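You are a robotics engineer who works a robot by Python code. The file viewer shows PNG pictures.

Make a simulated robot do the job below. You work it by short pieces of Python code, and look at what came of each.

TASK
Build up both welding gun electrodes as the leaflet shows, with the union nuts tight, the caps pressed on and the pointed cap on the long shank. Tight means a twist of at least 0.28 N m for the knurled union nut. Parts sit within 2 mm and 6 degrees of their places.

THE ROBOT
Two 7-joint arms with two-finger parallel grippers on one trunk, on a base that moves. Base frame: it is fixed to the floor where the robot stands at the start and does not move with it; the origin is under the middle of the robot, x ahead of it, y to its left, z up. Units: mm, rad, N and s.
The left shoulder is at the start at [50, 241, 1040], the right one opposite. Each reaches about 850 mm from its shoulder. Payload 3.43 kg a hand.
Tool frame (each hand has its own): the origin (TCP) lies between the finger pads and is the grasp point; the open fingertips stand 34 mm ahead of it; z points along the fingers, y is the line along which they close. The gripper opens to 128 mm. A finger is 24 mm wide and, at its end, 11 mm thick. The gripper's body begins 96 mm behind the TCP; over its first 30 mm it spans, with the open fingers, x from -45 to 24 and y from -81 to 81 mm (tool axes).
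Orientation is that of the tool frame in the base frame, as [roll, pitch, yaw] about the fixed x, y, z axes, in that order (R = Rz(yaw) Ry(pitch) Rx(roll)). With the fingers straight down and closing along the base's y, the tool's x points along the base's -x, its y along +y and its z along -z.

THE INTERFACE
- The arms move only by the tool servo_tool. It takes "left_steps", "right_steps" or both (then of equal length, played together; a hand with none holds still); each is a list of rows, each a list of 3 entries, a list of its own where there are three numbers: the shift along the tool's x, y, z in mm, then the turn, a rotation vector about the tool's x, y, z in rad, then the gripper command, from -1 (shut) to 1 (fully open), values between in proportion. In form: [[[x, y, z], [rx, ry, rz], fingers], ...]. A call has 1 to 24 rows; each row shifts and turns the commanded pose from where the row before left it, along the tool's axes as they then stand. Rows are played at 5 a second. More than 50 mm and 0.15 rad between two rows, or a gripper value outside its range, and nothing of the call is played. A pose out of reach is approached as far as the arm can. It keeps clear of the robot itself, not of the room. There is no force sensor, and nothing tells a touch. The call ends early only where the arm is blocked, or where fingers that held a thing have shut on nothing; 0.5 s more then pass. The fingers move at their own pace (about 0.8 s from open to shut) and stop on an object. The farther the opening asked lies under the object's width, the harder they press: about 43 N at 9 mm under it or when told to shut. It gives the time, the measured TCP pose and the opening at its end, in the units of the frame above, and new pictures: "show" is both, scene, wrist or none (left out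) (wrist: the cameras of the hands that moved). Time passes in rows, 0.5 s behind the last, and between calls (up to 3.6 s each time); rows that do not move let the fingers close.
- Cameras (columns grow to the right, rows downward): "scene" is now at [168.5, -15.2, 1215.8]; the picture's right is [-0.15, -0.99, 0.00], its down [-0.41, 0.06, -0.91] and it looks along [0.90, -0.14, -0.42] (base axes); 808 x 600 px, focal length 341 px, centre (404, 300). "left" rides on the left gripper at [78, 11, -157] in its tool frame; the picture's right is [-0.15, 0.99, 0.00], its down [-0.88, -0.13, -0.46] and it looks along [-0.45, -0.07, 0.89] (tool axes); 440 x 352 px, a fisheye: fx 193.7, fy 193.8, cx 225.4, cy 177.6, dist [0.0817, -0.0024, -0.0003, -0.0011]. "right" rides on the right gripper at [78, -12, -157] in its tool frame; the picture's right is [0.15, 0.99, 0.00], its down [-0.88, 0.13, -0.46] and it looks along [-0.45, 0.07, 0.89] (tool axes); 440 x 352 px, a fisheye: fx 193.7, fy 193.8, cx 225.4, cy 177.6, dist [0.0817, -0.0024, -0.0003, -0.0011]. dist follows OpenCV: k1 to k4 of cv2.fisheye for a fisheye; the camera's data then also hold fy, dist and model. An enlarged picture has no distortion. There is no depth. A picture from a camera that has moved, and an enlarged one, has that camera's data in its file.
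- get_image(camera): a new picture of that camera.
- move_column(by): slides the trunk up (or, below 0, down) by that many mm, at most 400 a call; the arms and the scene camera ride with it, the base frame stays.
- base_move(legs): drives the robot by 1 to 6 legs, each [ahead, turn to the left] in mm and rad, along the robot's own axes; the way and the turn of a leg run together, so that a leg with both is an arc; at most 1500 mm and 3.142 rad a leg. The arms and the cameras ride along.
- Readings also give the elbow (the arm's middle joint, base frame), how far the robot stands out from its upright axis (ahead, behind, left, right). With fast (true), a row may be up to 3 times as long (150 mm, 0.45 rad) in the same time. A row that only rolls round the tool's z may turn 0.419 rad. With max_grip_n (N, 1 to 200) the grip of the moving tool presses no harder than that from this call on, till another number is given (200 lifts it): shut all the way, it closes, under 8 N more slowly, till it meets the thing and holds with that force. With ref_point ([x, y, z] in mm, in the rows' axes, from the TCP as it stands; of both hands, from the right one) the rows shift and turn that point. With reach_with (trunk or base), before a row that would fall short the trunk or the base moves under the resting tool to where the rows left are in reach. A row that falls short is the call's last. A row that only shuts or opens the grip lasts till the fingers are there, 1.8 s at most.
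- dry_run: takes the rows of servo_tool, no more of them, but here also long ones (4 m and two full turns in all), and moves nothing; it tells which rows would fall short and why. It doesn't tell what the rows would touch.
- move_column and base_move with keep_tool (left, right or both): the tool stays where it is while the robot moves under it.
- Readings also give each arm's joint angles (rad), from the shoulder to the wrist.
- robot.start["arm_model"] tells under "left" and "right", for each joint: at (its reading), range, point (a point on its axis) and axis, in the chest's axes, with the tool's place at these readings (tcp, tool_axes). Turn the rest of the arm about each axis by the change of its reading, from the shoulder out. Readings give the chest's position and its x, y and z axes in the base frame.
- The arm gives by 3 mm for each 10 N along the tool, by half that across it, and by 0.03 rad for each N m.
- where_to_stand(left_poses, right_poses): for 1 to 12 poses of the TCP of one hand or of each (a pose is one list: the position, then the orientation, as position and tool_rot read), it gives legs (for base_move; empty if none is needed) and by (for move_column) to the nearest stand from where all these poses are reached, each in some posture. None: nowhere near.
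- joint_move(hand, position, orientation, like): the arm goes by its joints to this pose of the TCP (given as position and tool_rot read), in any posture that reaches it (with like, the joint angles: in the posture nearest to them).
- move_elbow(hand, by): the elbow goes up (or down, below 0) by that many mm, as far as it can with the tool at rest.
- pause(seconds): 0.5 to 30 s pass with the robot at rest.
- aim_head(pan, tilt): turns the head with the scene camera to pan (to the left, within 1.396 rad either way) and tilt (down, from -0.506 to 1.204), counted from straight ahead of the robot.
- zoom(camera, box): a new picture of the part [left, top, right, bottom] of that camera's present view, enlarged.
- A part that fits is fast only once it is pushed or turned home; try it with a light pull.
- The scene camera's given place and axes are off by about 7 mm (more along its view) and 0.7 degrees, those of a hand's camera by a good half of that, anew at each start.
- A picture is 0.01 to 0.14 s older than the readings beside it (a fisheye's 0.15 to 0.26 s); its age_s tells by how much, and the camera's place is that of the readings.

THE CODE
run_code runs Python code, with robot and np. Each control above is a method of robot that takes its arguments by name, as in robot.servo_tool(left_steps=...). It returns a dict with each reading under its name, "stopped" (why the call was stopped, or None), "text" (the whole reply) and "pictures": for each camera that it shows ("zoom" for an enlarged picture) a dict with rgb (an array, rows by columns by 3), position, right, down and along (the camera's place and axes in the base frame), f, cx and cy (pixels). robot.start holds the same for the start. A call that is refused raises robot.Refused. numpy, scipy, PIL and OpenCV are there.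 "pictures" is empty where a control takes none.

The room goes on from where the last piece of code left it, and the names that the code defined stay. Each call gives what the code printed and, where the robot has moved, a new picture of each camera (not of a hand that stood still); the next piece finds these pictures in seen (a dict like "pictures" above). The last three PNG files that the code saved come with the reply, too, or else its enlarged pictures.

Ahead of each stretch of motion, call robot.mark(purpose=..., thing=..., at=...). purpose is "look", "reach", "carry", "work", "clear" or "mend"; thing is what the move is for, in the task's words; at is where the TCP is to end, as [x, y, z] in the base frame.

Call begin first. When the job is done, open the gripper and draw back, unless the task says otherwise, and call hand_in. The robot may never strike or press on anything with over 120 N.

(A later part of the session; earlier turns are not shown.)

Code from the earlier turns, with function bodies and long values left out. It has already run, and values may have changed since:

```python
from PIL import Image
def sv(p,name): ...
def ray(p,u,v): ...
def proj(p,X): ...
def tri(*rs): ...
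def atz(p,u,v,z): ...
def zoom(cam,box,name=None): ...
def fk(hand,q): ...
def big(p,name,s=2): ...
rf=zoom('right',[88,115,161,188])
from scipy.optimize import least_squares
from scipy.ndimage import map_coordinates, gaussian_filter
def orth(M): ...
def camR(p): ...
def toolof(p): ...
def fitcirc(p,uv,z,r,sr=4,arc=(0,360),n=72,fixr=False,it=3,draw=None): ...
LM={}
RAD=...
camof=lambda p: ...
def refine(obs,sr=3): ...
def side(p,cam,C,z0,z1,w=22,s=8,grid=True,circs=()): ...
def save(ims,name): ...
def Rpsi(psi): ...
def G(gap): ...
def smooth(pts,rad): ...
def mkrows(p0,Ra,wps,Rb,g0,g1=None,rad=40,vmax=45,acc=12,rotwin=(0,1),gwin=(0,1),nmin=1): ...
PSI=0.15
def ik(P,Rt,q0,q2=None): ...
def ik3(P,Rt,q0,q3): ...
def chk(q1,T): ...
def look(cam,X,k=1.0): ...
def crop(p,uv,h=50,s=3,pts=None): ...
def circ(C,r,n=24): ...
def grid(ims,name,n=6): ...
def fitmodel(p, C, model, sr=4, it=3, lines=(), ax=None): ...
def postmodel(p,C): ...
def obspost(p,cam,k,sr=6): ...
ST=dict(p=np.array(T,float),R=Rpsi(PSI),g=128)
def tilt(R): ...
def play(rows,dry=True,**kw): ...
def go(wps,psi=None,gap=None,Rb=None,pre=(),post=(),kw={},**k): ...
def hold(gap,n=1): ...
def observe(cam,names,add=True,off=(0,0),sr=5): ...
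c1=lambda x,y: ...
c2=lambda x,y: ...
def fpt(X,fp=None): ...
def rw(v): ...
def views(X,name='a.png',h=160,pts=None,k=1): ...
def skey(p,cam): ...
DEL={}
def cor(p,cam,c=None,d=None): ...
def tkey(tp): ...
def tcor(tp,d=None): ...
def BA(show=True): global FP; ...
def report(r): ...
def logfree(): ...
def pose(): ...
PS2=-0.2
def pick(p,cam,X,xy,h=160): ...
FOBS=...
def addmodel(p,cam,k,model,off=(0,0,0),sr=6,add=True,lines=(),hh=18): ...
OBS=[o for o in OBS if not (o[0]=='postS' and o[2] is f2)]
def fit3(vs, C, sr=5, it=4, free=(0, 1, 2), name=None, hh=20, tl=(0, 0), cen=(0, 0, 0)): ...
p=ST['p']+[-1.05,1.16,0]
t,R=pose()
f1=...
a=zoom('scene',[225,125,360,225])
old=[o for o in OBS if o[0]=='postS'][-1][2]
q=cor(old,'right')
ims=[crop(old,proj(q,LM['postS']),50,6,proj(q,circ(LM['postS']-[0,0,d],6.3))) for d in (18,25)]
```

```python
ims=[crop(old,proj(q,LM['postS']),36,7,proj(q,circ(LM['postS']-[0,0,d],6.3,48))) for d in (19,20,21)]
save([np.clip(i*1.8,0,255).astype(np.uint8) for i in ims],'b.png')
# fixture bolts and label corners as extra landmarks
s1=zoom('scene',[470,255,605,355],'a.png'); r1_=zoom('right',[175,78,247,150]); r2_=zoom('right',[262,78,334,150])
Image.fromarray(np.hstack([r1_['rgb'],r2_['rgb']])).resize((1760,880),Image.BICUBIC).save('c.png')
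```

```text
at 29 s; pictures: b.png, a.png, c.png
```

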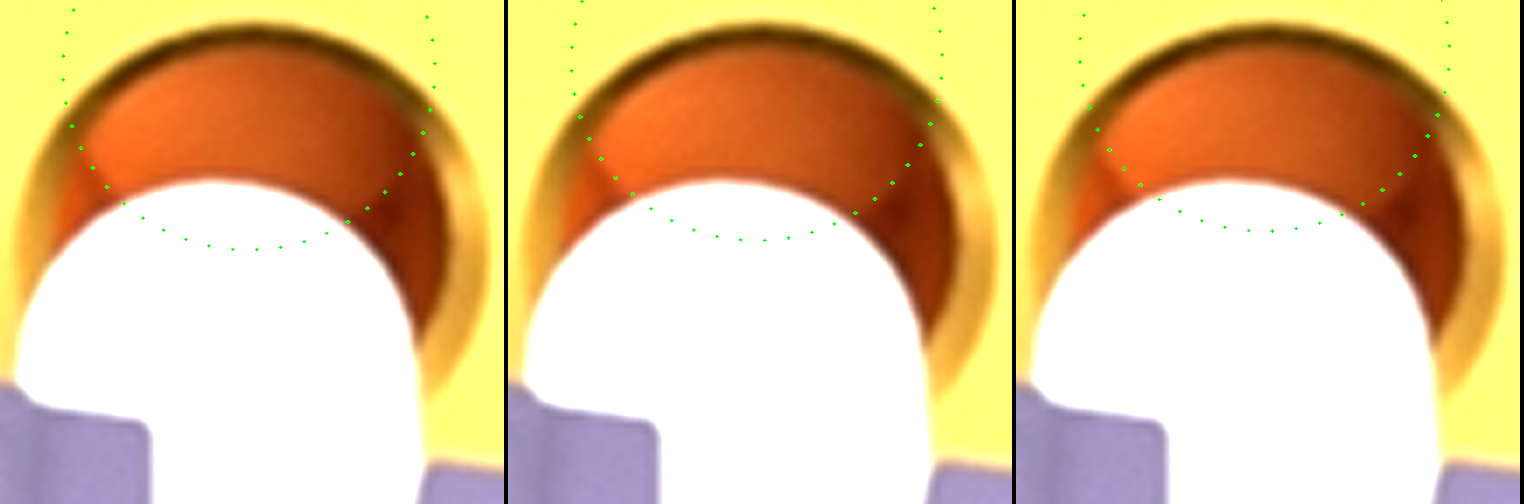

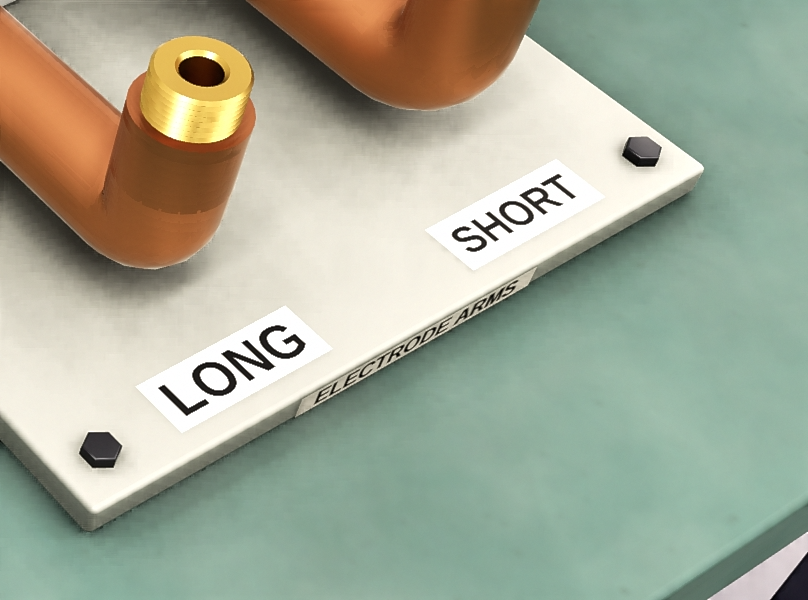

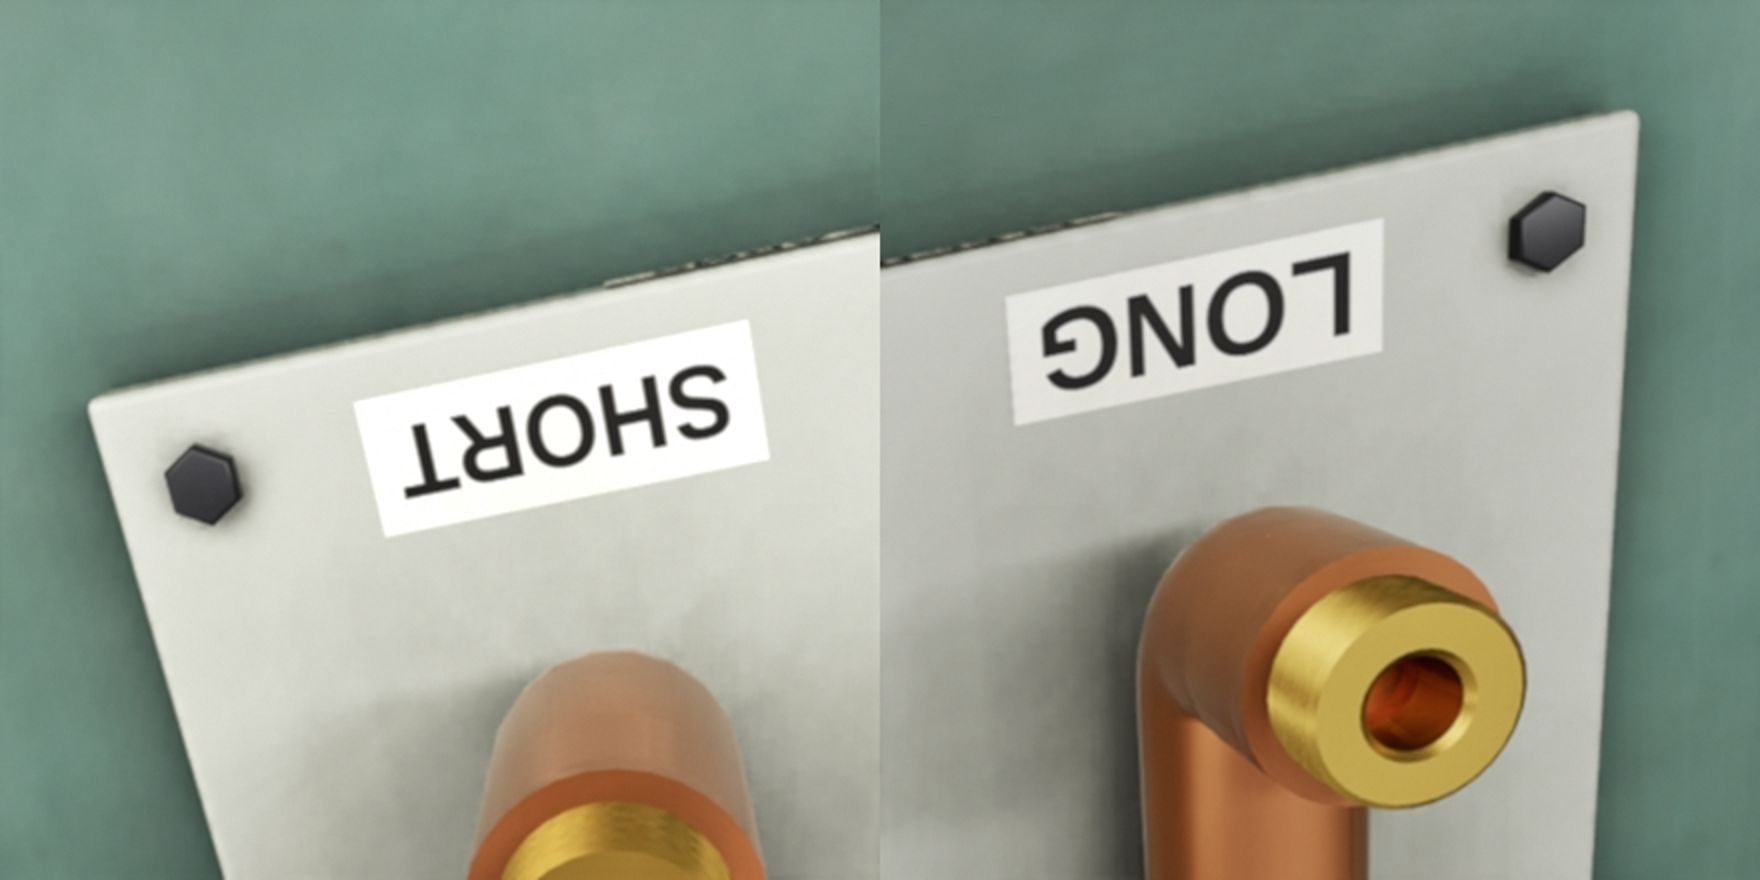

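```python
def fitquad(p,c,sr=3):
    img=gaussian_filter(p['rgb'].astype(float).mean(2),0.7); c=np.array(c,float)
    for it in range(3):
        Ls=[]
        for i in range(4):
            a,b=c[i],c[(i+1)%4]; d=(b-a)/np.linalg.norm(b-a); n=np.array([d[1],-d[0]]); n*=np.sign((c.mean(0)-a)@n)
            P=a+np.linspace(.12,.88,20)[:,None]*(b-a); w=sr if it==0 else 2; s=np.arange(-w,w+.01,.1); Q=P[:,None]+s[None,:,None]*n
            sm=lambda Q: map_coordinates(img,[Q[...,1]-.5,Q[...,0]-.5],order=3,mode='nearest')
            o_=sm(Q-.6*n); g=(sm(Q+.6*n)-o_)*(o_>0.93*np.median(o_[:,0])); e=s[g.argmax(1)]; tt=np.linspace(.12,.88,20)
            m=least_squares(lambda x:x[0]+x[1]*tt-e,[np.median(e),0],loss='cauchy',f_scale=.3).x
            Ls.append(np.cross([*(a+m[0]*n),1],[*(b+(m[0]+m[1])*n),1]))
        c=np.array([(lambda h:h[:2]/h[2])(np.cross(Ls[i-1],Ls[i])) for i in range(4)])
    return c
Q={'S':[(s1,'scene',[(425,231),(557,159),(606,196),(471,270)]),(r1_,'right',np.array([(770,459),(386,538),(353,402),(749,319)])/2),(rf,'right',(np.array([(1322,279),(1139,254),(1129,192),(1317,219)])-[880,0])/2)],
'L':[(s1,'scene',[(135,386),(286,305),(332,348),(181,433)]),(r2_,'right',(np.array([(1382,351),(1015,426),(1005,297),(1384,218)])-[880,0])/2),(rf,'right',(np.array([(1679,333),(1501,307),(1498,250),(1679,275)])-[880,0])/2)]}
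for n,l in Q.items():
    cs=[fitquad(p,c) for p,cam,c in l]
    for i in range(4):
        LM['lab%s%d'%(n,i)]=tri(*[ray(cor(p,cam),*c[i]) for (p,cam,_),c in zip(l,cs)])[0]
        for (p,cam,_),c in zip(l,cs): OBS.append(['lab%s%d'%(n,i),cam,p,c[i],0.5])
XV=t+R@[0,0,40]
FOBS+=[([1,1,7],ST['tp'],'scene',f1,pick(f1,'scene',XV,(443,428)),.3),([1,-1,7],ST['tp'],'scene',f1,pick(f1,'scene',XV,(504,421)),.3)]
obspost(r2_,'right','postL',8); observe('right',['nut2','shankL']); addmodel(r1_,'right','postS',[(0,13.25,155,205)],off=(.8,0,0),sr=4)
BA(False); t,R=pose(); print(t,'depth',LM['postS'][2]-(t[2]-72.7))
```

```text
postL right [1.044 0.778 0.   ] 0.14463958570339155
nut2 right [0.5 1.7] mm [1.06 0.79] 20.06 0.064 True
shankL right [-0.1  2.1] mm [1.13 0.76] 4.53 0.249 False
postS right [0.87 0.36 0.  ] 0.09
scene [ 5.39  2.23 -1.  ] [0.8 2.7 1.7 0.1] +- [1.  1.1 1.1] [1.7 1.5 1.1 1.4]
left [ 1.06 -2.81  7.64] [1.6 2.4 0.8 0.9] +- [1.4 1.7 1.8] [2.7 2.3 1.4 2. ]
right [-0.81 -0.56 -7.4 ] [ 3.9  3.7 -5.4 -0.4] +- [0.2 0.4 0.6] [1.8 1.  0.9 1.3]
FP [11.621  0.432 33.942]
tubeL [740.76  52.59 910.45] +- [0.8 0.5 1. ] s0.1 r0.1 l0.3 s0.5
tubeS [651.16  39.03 881.08] +- [0.5 0.4 0.7] s0.4 r0.4 l0.2 s0.2 l0.1 r0.2 s0.2 r0.6
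shankS [697.61  35.82 888.42] +- [0.5 0.4 0.7] s0.2 r0.3 l0.2 s0.2 l0.1 r0.1 l0.4 r0.1
shankL [759.73 -76.29 918.4 ] +- [0.4 0.3 0.6] s0.1 r0.4 l0.4 s0.4 l0.2 s0.1 r0.3
seal1 [660.98 -25.26 848.67] +- [0.4 0.3 0.6] s0.2 r0.6 l0.2 s0.5 l0.1 r0.8 l0.4 r0.1 s0.2 r0.5
seal2 [749.98 -11.94 848.85] +- [0.5 0.4 0.7] s0.3 r0.2 l0.4 s0.1 l0.1 l0.4 r0.6 s0.0
capP [701.61 -29.86 858.85] +- [0.4 0.3 0.6] s0.1 r0.1 l0.2 s0.2 l0.1 r0.1 r0.4 s0.2 r0.2
capF [ 679.03 -157.81  854.53] +- [0.4 0.3 0.6] s0.4 l0.8 s0.4 l0.3 r0.5
nut1 [679.43 -84.96 859.7 ] +- [0.4 0.3 0.6] s0.3 r0.5 l0.1 s0.2 l0.1 r0.4 l0.3 r0.4 s0.2 r0.3
nut2 [ 736.14 -159.65  859.72] +- [0.4 0.3 0.5] s0.3 l0.2 s0.4 l0.3 r1.3 l0.5 r0.3 s0.2 r0.9 r0.5 r0.8
postL [ 721.49 -395.88  918.9 ] +- [0.4 0.3 0.5] s0.5 r0.9 l0.2 r0.5 r0.8 r0.6
postS [ 739.24 -514.54  949.17] +- [0.4 0.4 0.5] s0.5 r0.2 l0.2 r1.4 r0.2 r0.6
labS0 [ 703.29 -489.72  831.05] +- [0.5 0.4 0.6] s0.3 r0.2 r0.2
labS1 [ 712.19 -549.28  831.17] +- [0.6 0.4 0.6] s0.0 r0.1 r0.1
labS2 [ 692.21 -552.32  831.23] +- [0.6 0.4 0.6] s0.5 r0.4 r0.2
labS3 [ 683.3  -492.73  831.07] +- [0.5 0.4 0.6] s0.2 r0.1 r0.4
labL0 [ 685.45 -370.92  831.12] +- [0.5 0.3 0.5] s0.0 r0.0 r0.0
labL1 [ 694.36 -430.39  831.22] +- [0.5 0.4 0.6] s0.2 r0.1 r0.2
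labL2 [ 674.44 -433.42  831.22] +- [0.5 0.4 0.6] s0.7 r0.6 r0.4
labL3 [ 665.57 -373.81  830.88] +- [0.5 0.3 0.5] s0.1 r0.2 r0.1
fing [ 0.9  0.1  0.4 -0.6 -0.6 -0.2 -0.6 -0.5  0.7 -0.4  0.2 -0.3 -0.1 -0.2  0.7 -0.  -0.5  0.7 -1.   0.3 -0.3 -0.2 -1.  -0.4  0.   0.1  0.2  0.3 -0.7  0.4  0.4
 -0.1 -0.9  0.3  0.4 -0.2  0.2  0.3  1.8 -0.3]
cmd [651.7  38.6 934.1] true-cmd [ 1.15 -0.14  1.18] true-read [0.42 0.25 0.3 ]
cmd [650.4  39.3 897.8] true-cmd [-0.73 -1.1  -0.14] true-read [0.17 0.2  0.06]
cmd [ 660. -260. 1100.] true-cmd [ 0.41 -0.04 -0.04] true-read [-0.29 -0.04  0.16]
cmd [ 740.2 -515.8 1029.6] true-cmd [ 0.02  0.18 -0.04] true-read [ 0.48 -0.45  1.33]
[ 738.832 -514.639 1002.887] depth 18.984140369376973
at 29 s; pictures: 268_zoom.png, 270_zoom.png
```

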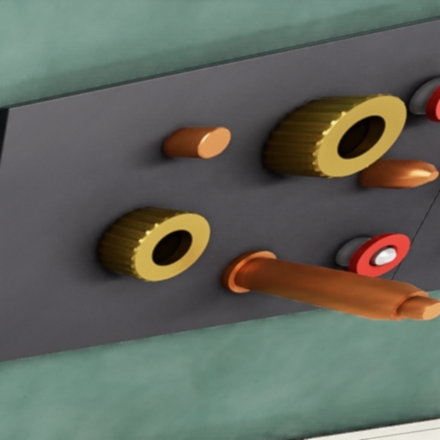

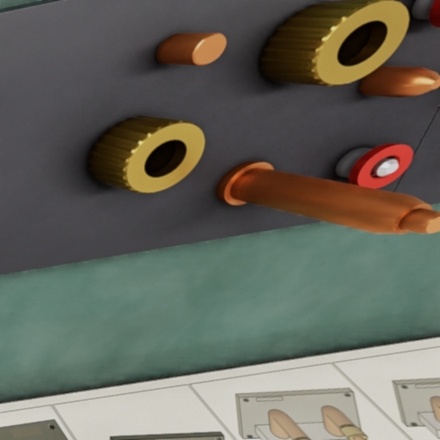

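```python
def locate(names=(),labs='SL',show=True):
    pose(); k=tkey(ST['tp']); rs=[]
    for it in range(2):
        if it==0: pics={n:look('right',np.mean([LM['lab%s%d'%(n,i)] for i in range(4)],0)) for n in labs}; pics.update({n:look('right',LM[n]) for n in names})
        ob=[]
        for n in labs:
            p=pics[n]; X=np.array([LM['lab%s%d'%(n,i)] for i in range(4)]); c=fitquad(p,proj(cor(p,'right'),X),sr=7 if it==0 else 3); ob+=[(p,X[i],c[i]) for i in range(4)]
        for n in names:
            p=pics[n]; q=cor(p,'right'); u,r_,e=fitcirc(q,proj(q,LM[n]),LM[n][2],RAD[n],sr=(10 if RAD[n]>7 else 6) if it==0 else 3,it=4)
            if abs(r_-RAD[n])<0.3 and e<0.13: ob+=[(p,LM[n],u)]*2
        d0=DEL[k].copy()
        o=least_squares(lambda d:np.r_[np.concatenate([(proj(cor(p,'right',None,d),X)-u)/.5 for p,X,u in ob]),(d[:3]-d0[:3])/.7,d[3:]/.0005],d0,loss='soft_l1',f_scale=1.5,x_scale=[1,1,1,.001,.001,.001])
        DEL[k]=o.x
    t,R=tcor(ST['tp'])
    if show: print('located',t.round(2),'true-cmd',(t-ST['p']).round(2),'n',len(ob),'rms',o.fun[:-6].std().round(2),'tilt',tilt(R).round(1))
    return t,R
r=go([ST['p']-[0,0,3.5]],vmax=4,acc=4,post=hold(0,1))
t,R=locate(['nut2']); print('depth',LM['postS'][2]-(t[2]-72.7))
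f1,f2=views(t+R@[0,0,40],pts=[t+R@fpt([1,s,7]) for s in (1,-1)]+list(circ(LM['postS'],13.25))+list(circ(t+R@[-.3,0,17.3],3.6)))
```

```text
t 29.2 stopped: None | cmd [ 739.11 -514.67  994.07] read [737.2, -513.5, 1002.4] err [-1.91  1.17  8.33] cam-err [-0.4 -0.3  9.9] rot err [-6.9 -2.9  1.4] gap 5.5 q [2.302, 1.415, -2.192, 1.574, -1.473, 1.676, -2.663] chest z 1170.8
located [ 738.19 -514.1  1003.48] true-cmd [-0.92  0.57  9.41] n 10 rms 0.39 tilt [ 3.  -6.9]
depth 18.393576816661607
at 29 s; pictures: scene, a.png
```

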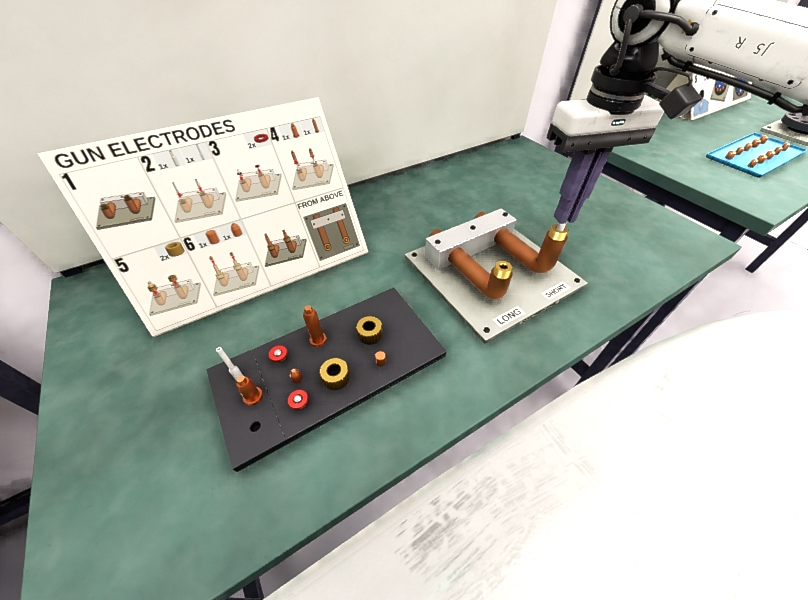

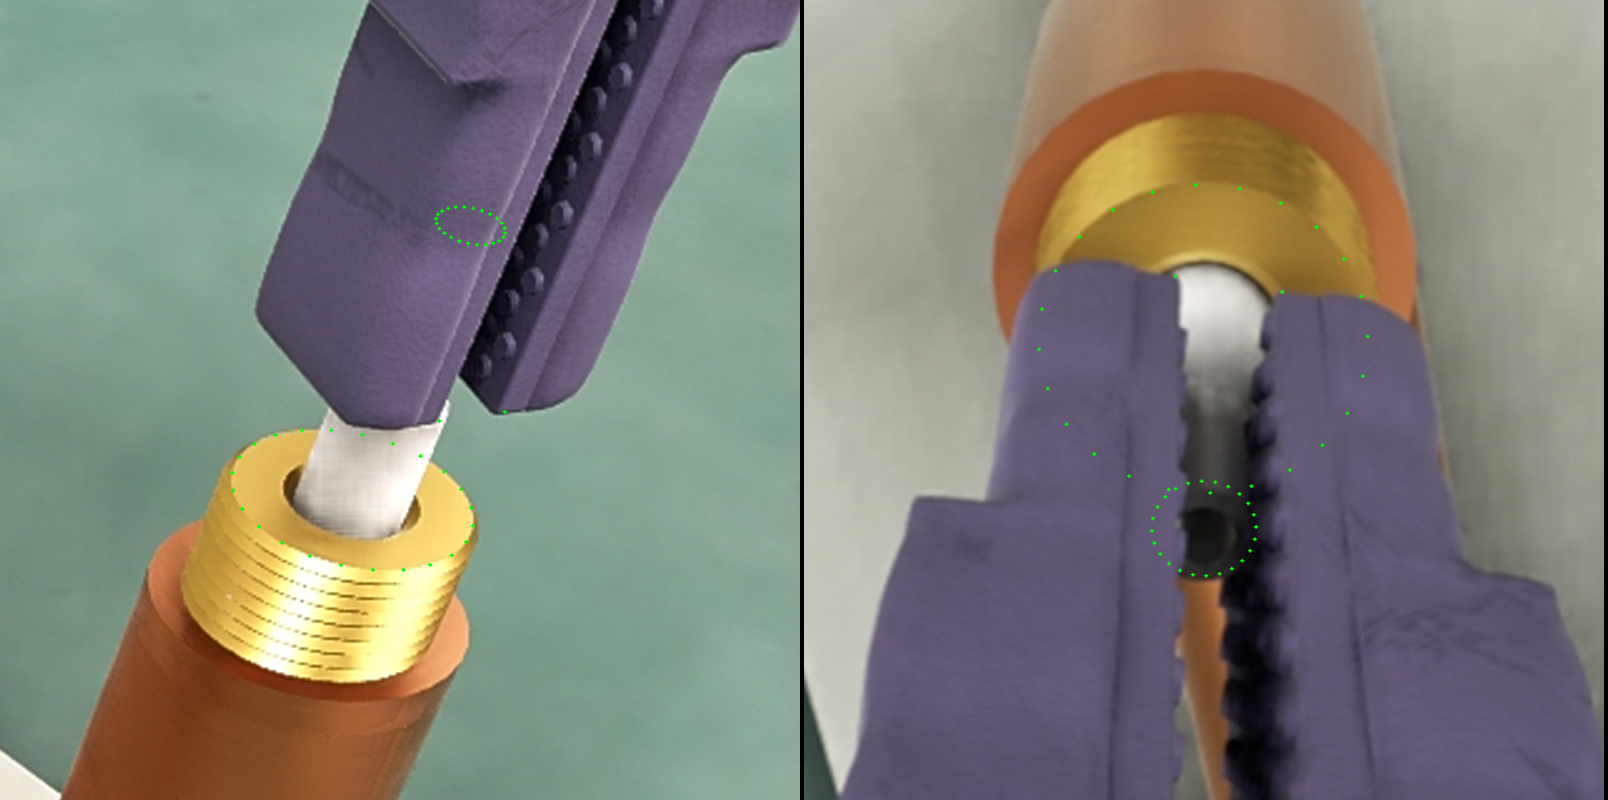

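```python
fa=f1; tb=t
r=go([[ST['p'][0],ST['p'][1],1005.2]],vmax=6,acc=6,post=hold(0,2))
t,R=locate(['nut2']); print('depth',LM['postS'][2]-(t[2]-72.7))
fb=look('scene',LM['postS']+[0,0,14])
save([side(p,'scene',LM['postS'],935,985,w=25,s=14) for p in (fa,fb)],'a.png')
```

```text
t 30.3 stopped: None | cmd [ 739.11 -514.67 1005.2 ] read [739.2, -514.3, 1006.5] err [0.09 0.37 1.3 ] cam-err [ 1.2 -0.4 -0.7] rot err [0.1 0.8 1.3] gap 5.5 q [2.304, 1.417, -2.182, 1.571, -1.466, 1.688, -2.665] chest z 1170.2
located [ 738.67 -514.94 1004.96] true-cmd [-0.44 -0.27 -0.24] n 10 rms 0.47 tilt [-0.8 -0.1]
depth 16.909889298290636
at 30 s; pictures: scene, a.png
```

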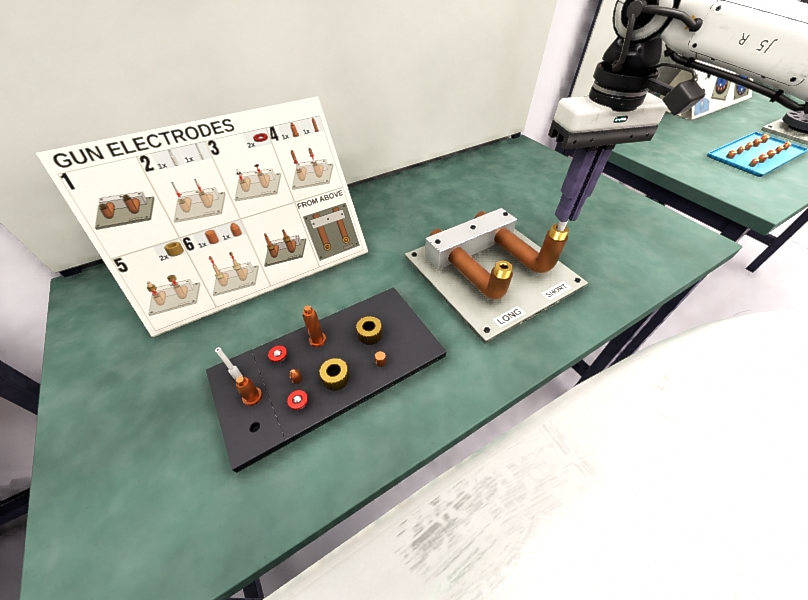

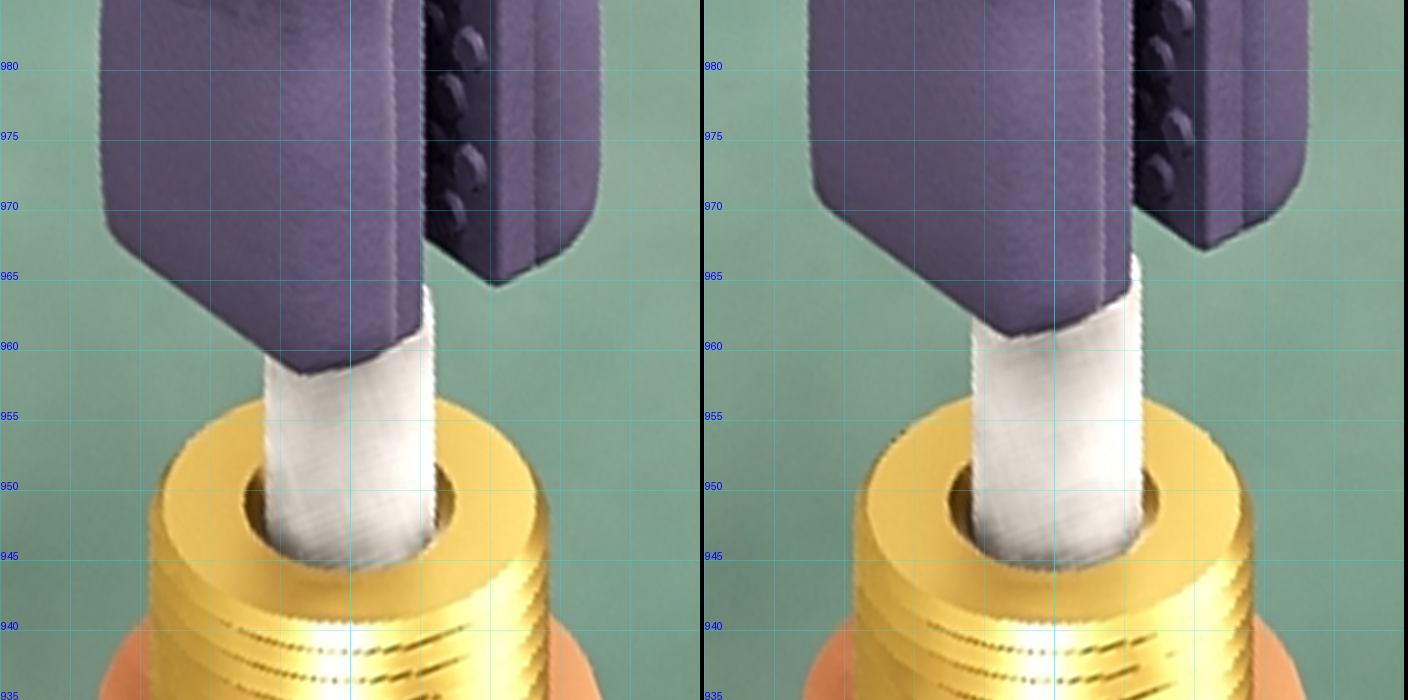

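```python
def step(d,gap=None): return [[(ST['R'].T@np.array(d,float)).tolist(),[0,0,0],G(ST['g'] if gap is None else gap)]]
r=play(step([0,0,-4.5])+hold(0,1),dry=False)
robot.mark(purpose='clear',thing='short cooling tube',at=(ST['p']+[0,0,50]).tolist())
r=play(hold(28,1),dry=False)
tgt=np.r_[LM['tubeL'][:2],898.8]; p=ST['p']
robot.mark(purpose='reach',thing='long cooling tube',at=tgt.tolist())
r=go([[p[0],p[1],1070],[tgt[0],tgt[1],1010],tgt],psi=PSI,rad=[45,60],rotwin=(0.08,0.88),post=hold(28,1))
t,R=locate(['nut1','nut2','seal1','seal2','shankS'],labs='')
print('part in tool',R.T@(LM['tubeL']-t))
f1,f2=views(t+R@[0,0,30],pts=[t+R@fpt([1,s,28]) for s in (1,-1)]+list(circ(LM['tubeL'],3.6)))
save([side(look('scene',LM['postS']+[0,0,14]),'scene',LM['postS'],935,995,w=20,s=12)],'b.png')
```

```text
t 30.8 stopped: None | cmd [ 739.11 -514.67 1000.7 ] read [740.1, -514.1, 1002.1] err [0.99 0.57 1.4 ] cam-err [-0.   0.5  1.7] rot err [-2.   0.8  3.1] gap 5.5 q [2.299, 1.419, -2.183, 1.573, -1.47, 1.681, -2.665] chest z 1170.3
t 31.6 stopped: None | cmd [ 739.11 -514.67 1000.7 ] read [739.2, -514.2, 1001.7] err [0.09 0.47 1.  ] cam-err [ 0.6 -0.8 -0.6] rot err [-3.2  1.9  0.8] gap 28.4 q [2.297, 1.421, -2.185, 1.576, -1.471, 1.677, -2.663] chest z 1170.2
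t 36.0 stopped: None | cmd [740.76  52.59 898.8 ] read [739.1, 53.2, 899.1] err [-1.66  0.61  0.3 ] cam-err [-0.3 -0.2  1.7] rot err [ 0.9  2.9 -1.4] gap 28.4 q [1.766, -0.005, -1.984, 1.239, -1.232, 1.255, -1.99] chest z 1169.8
located [740.2   52.96 901.13] true-cmd [-0.56  0.37  2.33] n 10 rms 0.33 tilt [-3.1  0.8]
part in tool [-0.472 -0.437 -9.316]
at 36 s; pictures: scene, right, a.png, b.png
```

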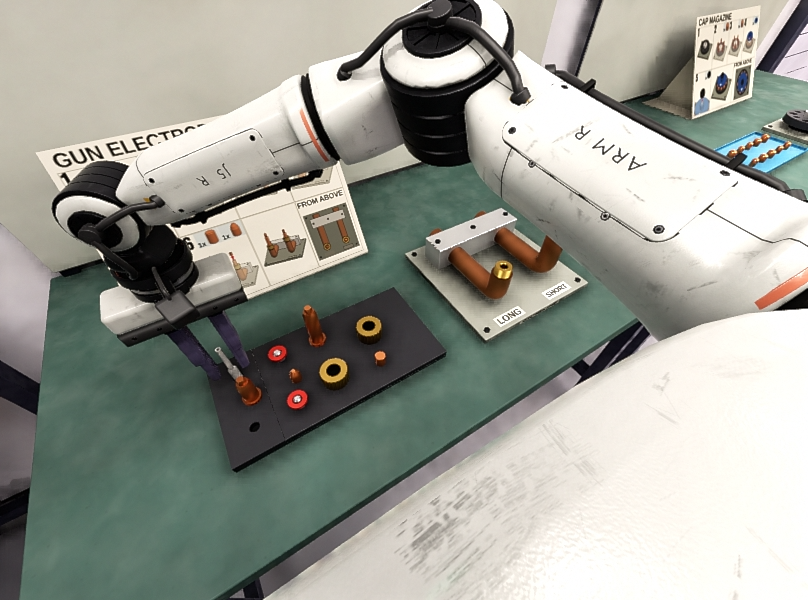

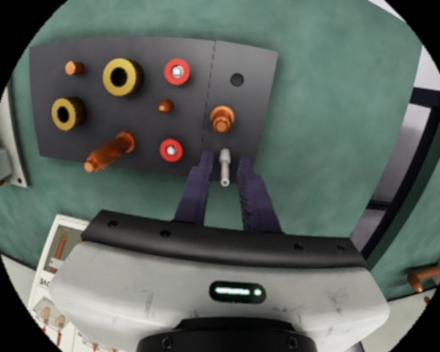

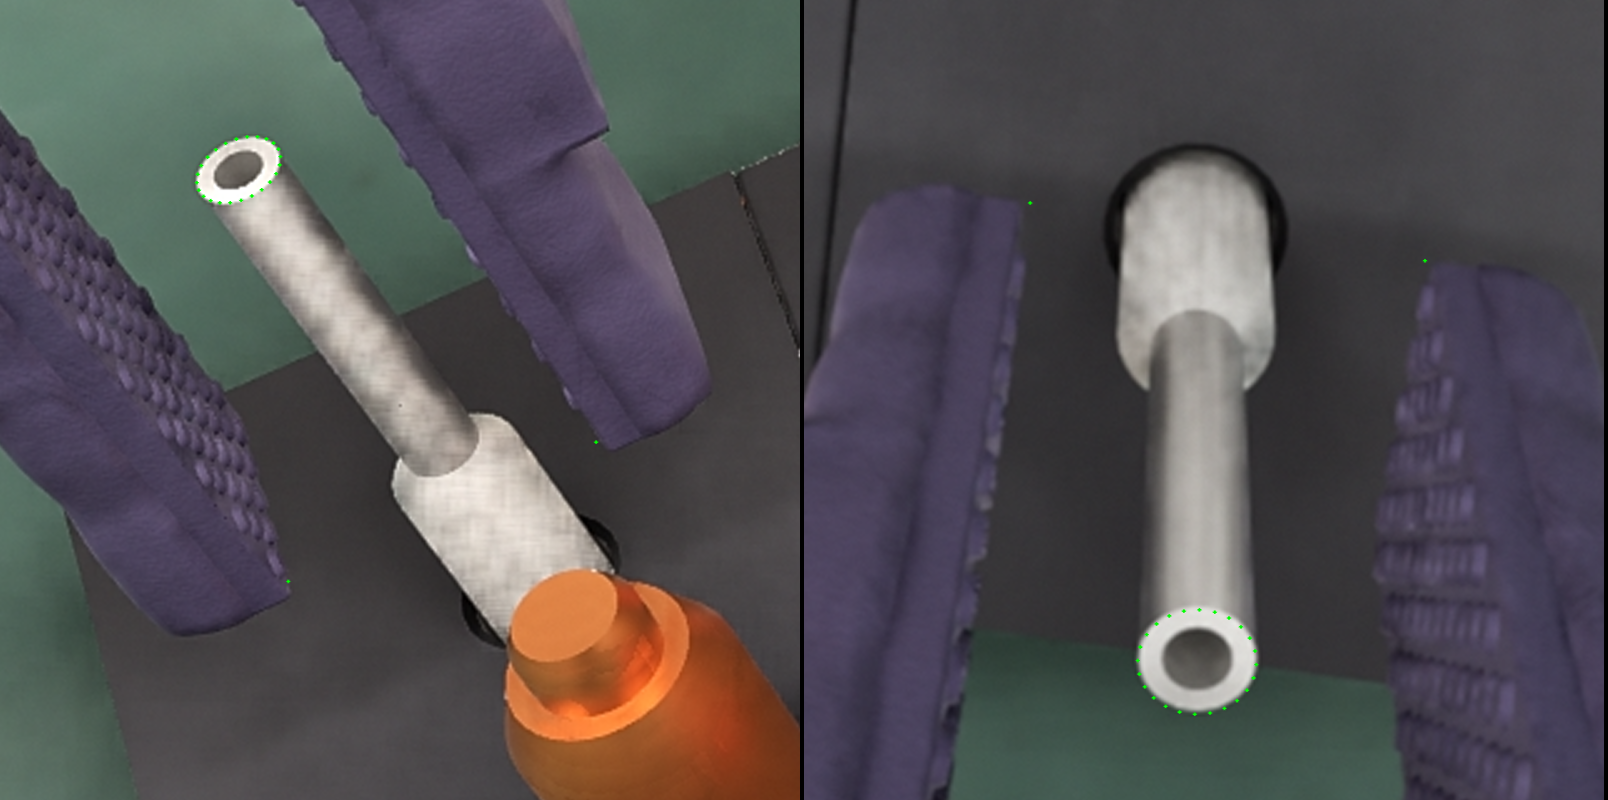

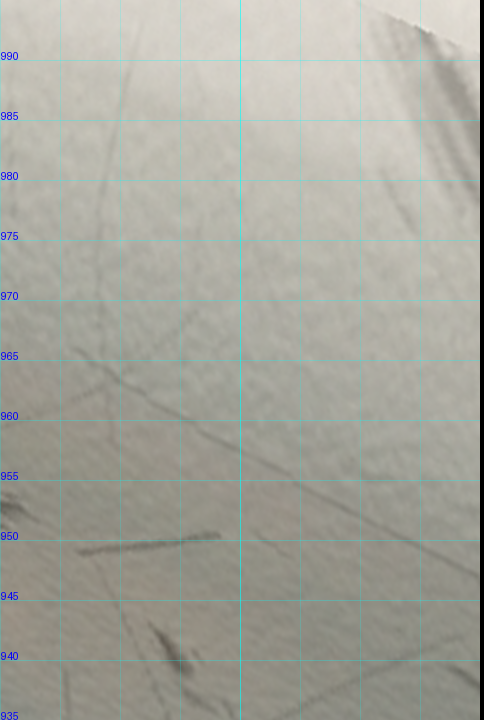

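```python
r=play(hold(0,1),dry=False,max_grip_n=35)
assert 4<r['right_finger_gap']<8
tgt=LM['postL']+[0,0,81]; p=ST['p']
robot.mark(purpose='carry',thing='long cooling tube',at=(LM['postL']+[0,0,54]).tolist())
r=go([[p[0],p[1],1040],[tgt[0],tgt[1],1045],tgt],psi=PS2,rad=[70,40],rotwin=(0.15,0.92),post=hold(0,2))
t,R=locate(['nut2','nut1']); print(t)
f1,f2=views(t+R@[0,0,65],name='b.png',pts=[t+R@fpt([1,s,7]) for s in (1,-1)]+list(circ(LM['postL'],13.25)))
x=fit3([(f1,'scene',[(0,6.0,100,260)],[(6.0,2,22,1),(6.0,2,22,-1)]),(f2,'right',[(0,6.0,100,260)],[(6.0,0,6,1)])],t+R@[-.4,0,73.7],name='a.png',sr=7)
y=fit3([(f1,'scene',[(0,13.25,60,300)],[]),(f2,'right',[(0,13.25,85,275)],[])],LM['postL'],sr=3)
print('in tool',R.T@(x[:3]-t),'to post',y[:3]-x[:3],LM['postL'])
save([side(look(c,LM['postS']+[0,0,14]),c,LM['postS'],935,995,w=20,s=12) for c in ('scene','right')],'c.png')
```

```text
t 37.6 stopped: None | cmd [740.76  52.59 898.8 ] read [738.9, 53.3, 899.0] err [-1.86  0.71  0.2 ] cam-err [-0.4 -0.2  1.6] rot err [ 0.7  2.9 -1.1] gap 6.0 q [1.766, -0.005, -1.984, 1.239, -1.232, 1.255, -1.99] chest z 1169.7
t 41.5 stopped: None | cmd [ 721.49 -395.88  999.9 ] read [722.1, -395.2, 1001.5] err [0.61 0.68 1.6 ] cam-err [-0.3  0.6  0.8] rot err [-1.7  4.   5.3] gap 6.0 q [2.224, 1.309, -2.112, 1.861, -1.391, 1.618, -2.285] chest z 1169.2
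located [ 721.53 -395.45 1000.64] true-cmd [0.04 0.43 0.74] n 12 rms 0.39 tilt [-4.  -1.6]
[ 721.535 -395.452 1000.643]
fit [ 721.64 -395.67  926.44] tilt mrad [0. 0.] +- [0.13 0.07 0.2 ] med px 0.35 used 1.0
fit [ 721.29 -395.66  919.36] tilt mrad [0. 0.] +- [0.1  0.08 0.17] med px 0.16 used 0.98
in tool [-0.414 -0.023 74.206] to post [-0.355  0.017 -7.079] [ 721.491 -395.879  918.901]
at 42 s; pictures: scene, right, b.png, a.png, c.png
```

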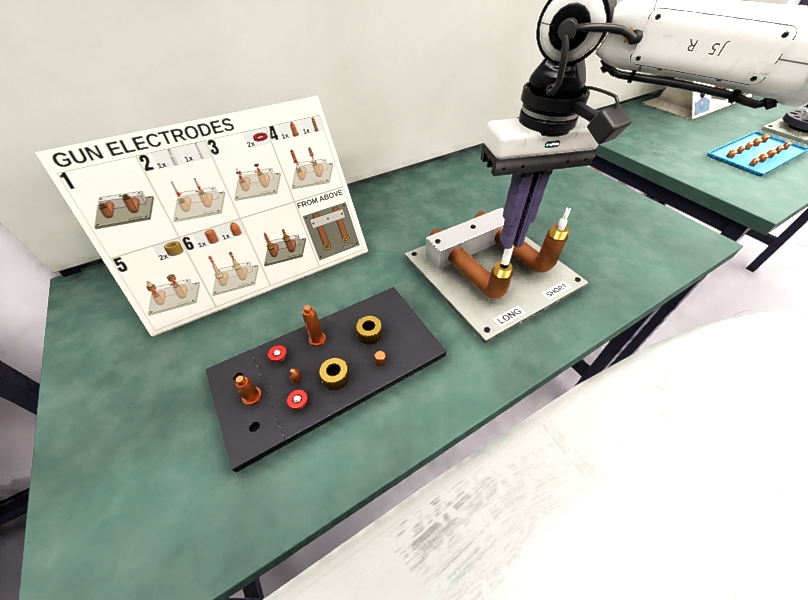

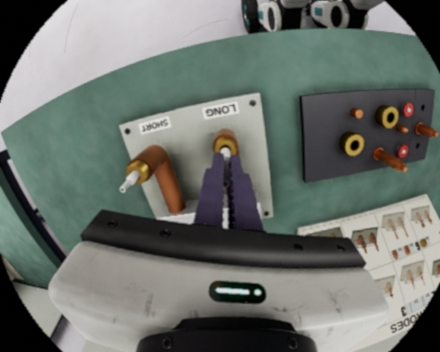

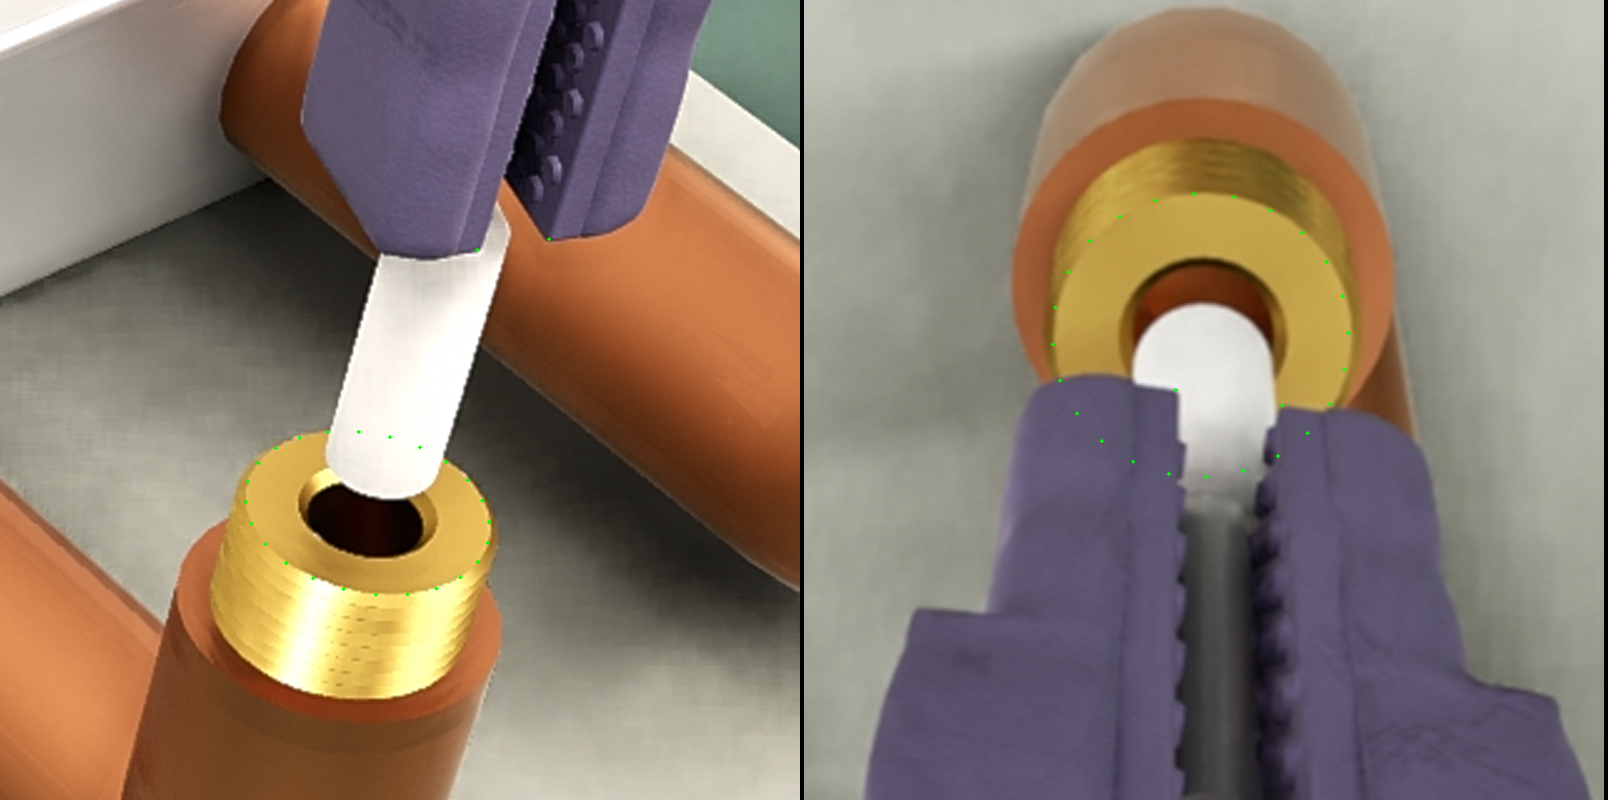

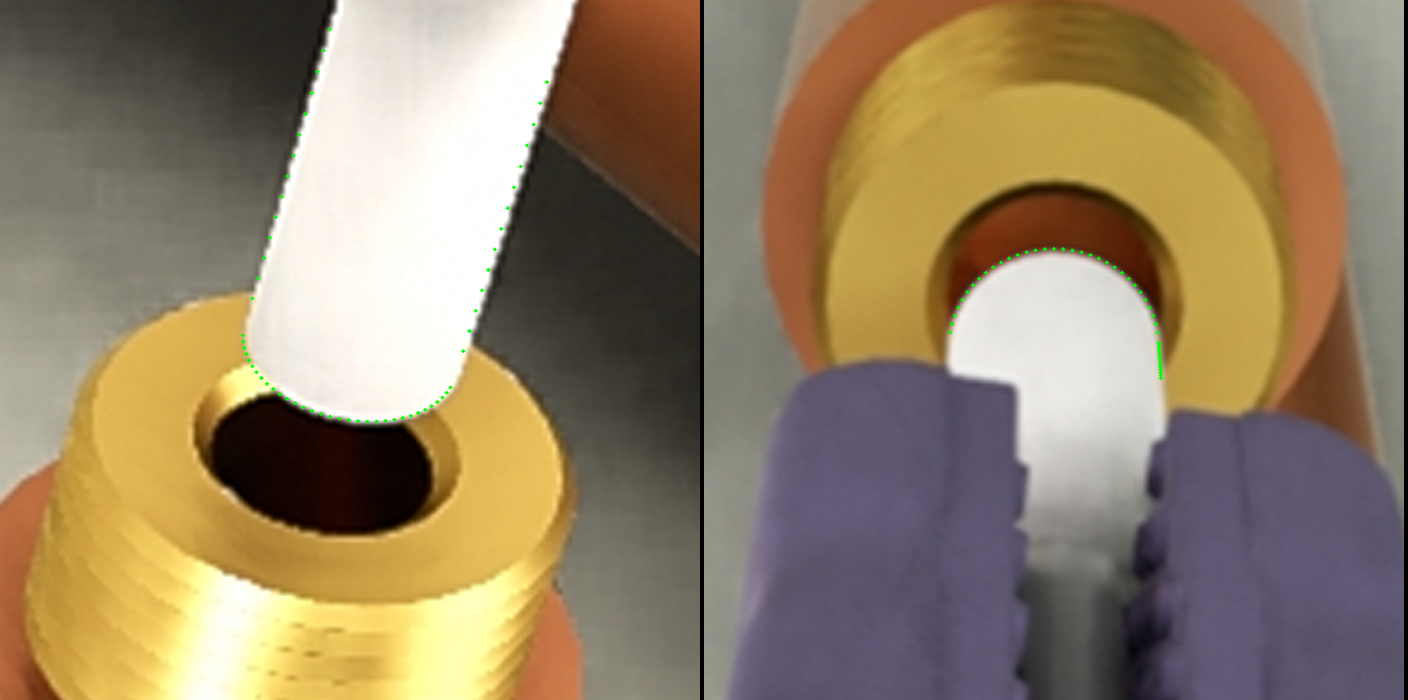

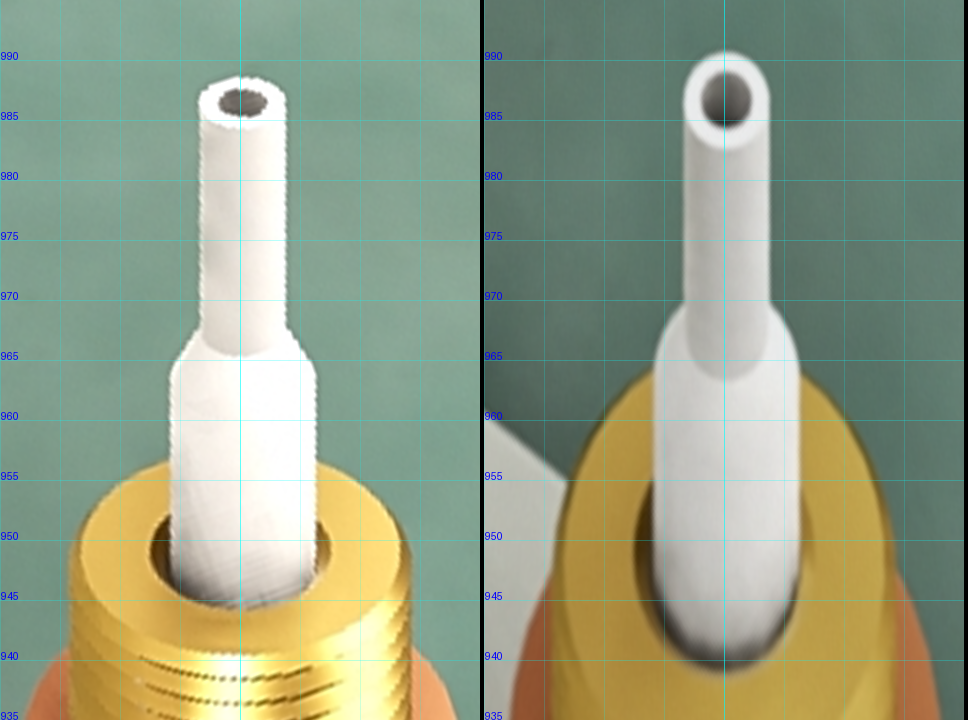

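```python
p=ST['p']+[-0.3,0,0]
r=go([p-[0,0,3],p-[0,0,30.5]],rad=2,vmax=5,acc=4,post=hold(0,1))
t,R=locate(['nut2','nut1']); print('depth',LM['postL'][2]-(t[2]-74.5))
f1,f2=views(t+R@[0,0,45],name='b.png',pts=[t+R@fpt([1,s,7]) for s in (1,-1)]+list(circ(LM['postL'],13.25)))
```

```text
t 43.4 stopped: None | cmd [ 721.19 -395.88  969.4 ] read [721.0, -395.2, 974.2] err [-0.19  0.68  4.8 ] cam-err [-0.5 -0.2  5.1] rot err [-3.7 -1.2 -2.8] gap 6.0 q [2.166, 1.323, -2.128, 1.881, -1.433, 1.553, -2.271] chest z 1169.4
located [ 720.32 -395.31  974.12] true-cmd [-0.87  0.56  4.71] n 12 rms 0.46 tilt [ 1.1 -3.2]
depth 19.285489928335323
at 43 s; pictures: scene, right, b.png
```

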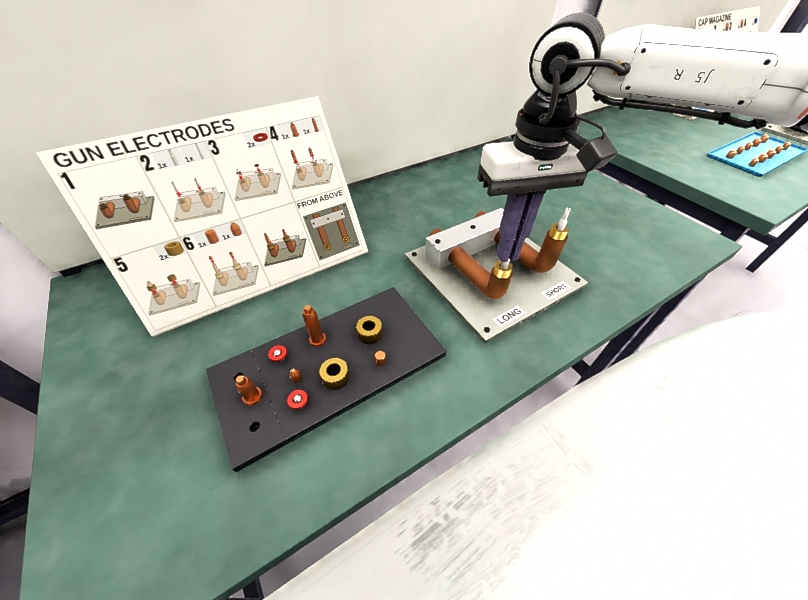

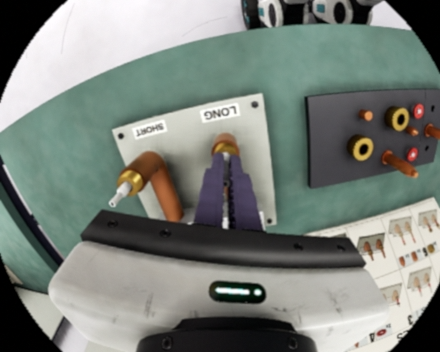

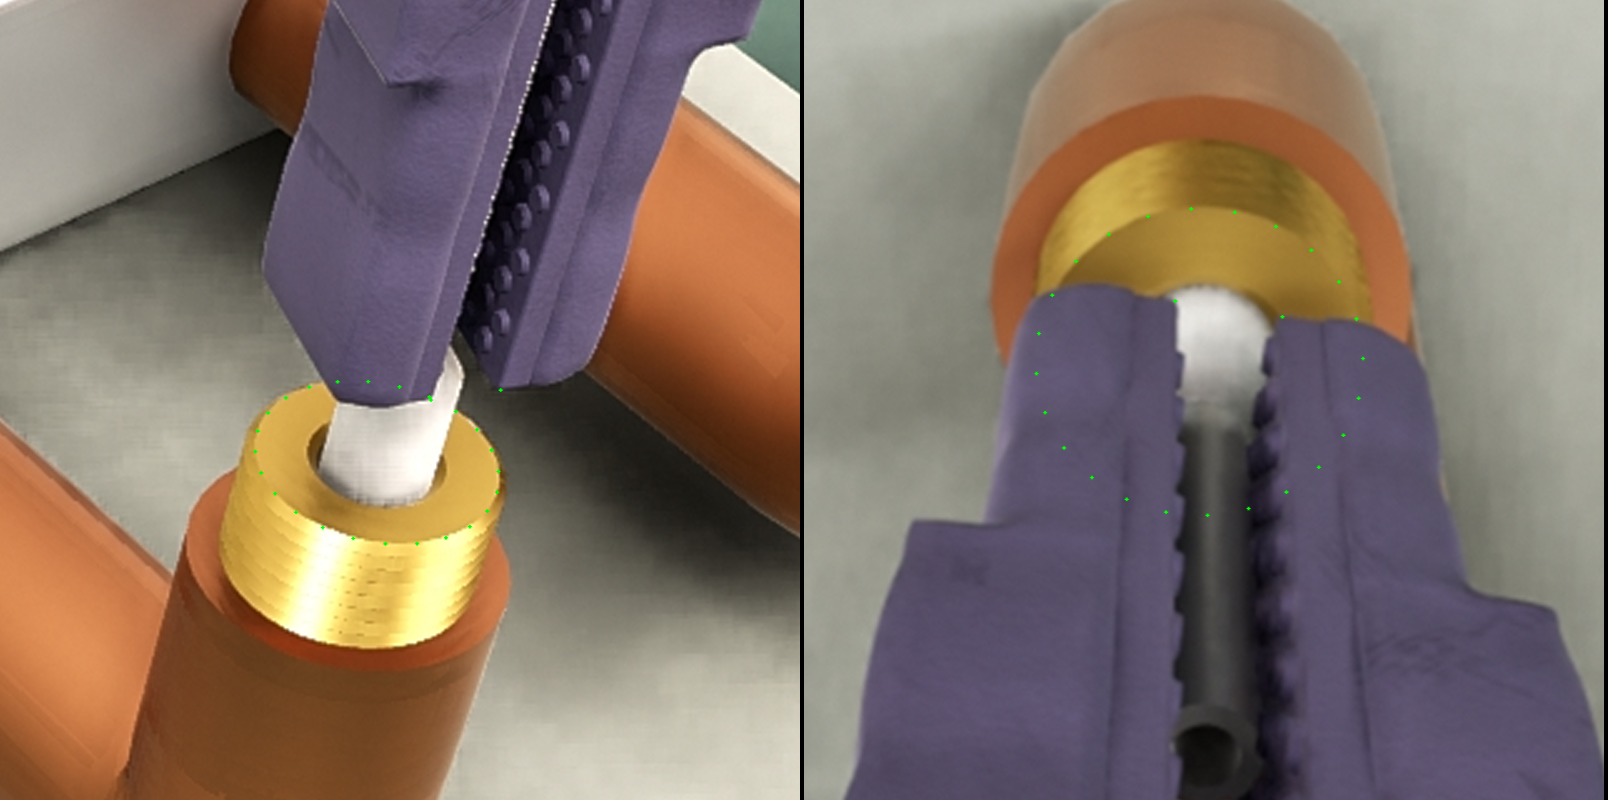

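```python
robot.mark(purpose='clear',thing='long cooling tube',at=(ST['p']+[0,0,70]).tolist())
r=play(step([0,0,3.5])+hold(40,1),dry=False)
tgt=np.r_[LM['seal1'][:2],877.2]; p=ST['p']
robot.mark(purpose='reach',thing='red seal ring',at=tgt.tolist())
r=go([[p[0],p[1],1070],[tgt[0],tgt[1],975],tgt],psi=PSI,rad=[45,60],rotwin=(0.12,0.88),post=hold(40,2))
t,R=locate(['nut1','nut2','seal2','capP','capF'],labs='')
print('part in tool',R.T@(LM['seal1']-t))
f1,f2=views(t+R@[0,0,32],pts=[t+R@fpt([1,s,40]) for s in (1,-1)]+list(circ(LM['seal1'],13.6))+list(circ(LM['seal1']-[0,0,4.5],13.6)))
```

```text
t 44.3 stopped: None | cmd [ 721.19 -395.88  972.9 ] read [722.0, -395.4, 974.0] err [0.81 0.48 1.1 ] cam-err [-0.8  0.4  1.2] rot err [-3.6  2.9 -3.3] gap 39.9 q [2.166, 1.323, -2.126, 1.88, -1.433, 1.555, -2.271] chest z 1169.8
t 48.0 stopped: None | cmd [660.98 -25.26 877.2 ] read [662.0, -25.1, 877.4] err [1.02 0.16 0.2 ] cam-err [2.  0.7 0.8] rot err [-0.7  2.4 -1.8] gap 39.9 q [1.836, 0.241, -2.049, 1.789, -1.386, 1.121, -1.696] chest z 1170.5
located [662.17 -24.24 877.45] true-cmd [1.19 1.02 0.25] n 10 rms 0.57 tilt [-2.5 -0.8]
part in tool [ 1.254 -0.823 28.791]
at 48 s; pictures: scene, right, a.png
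```

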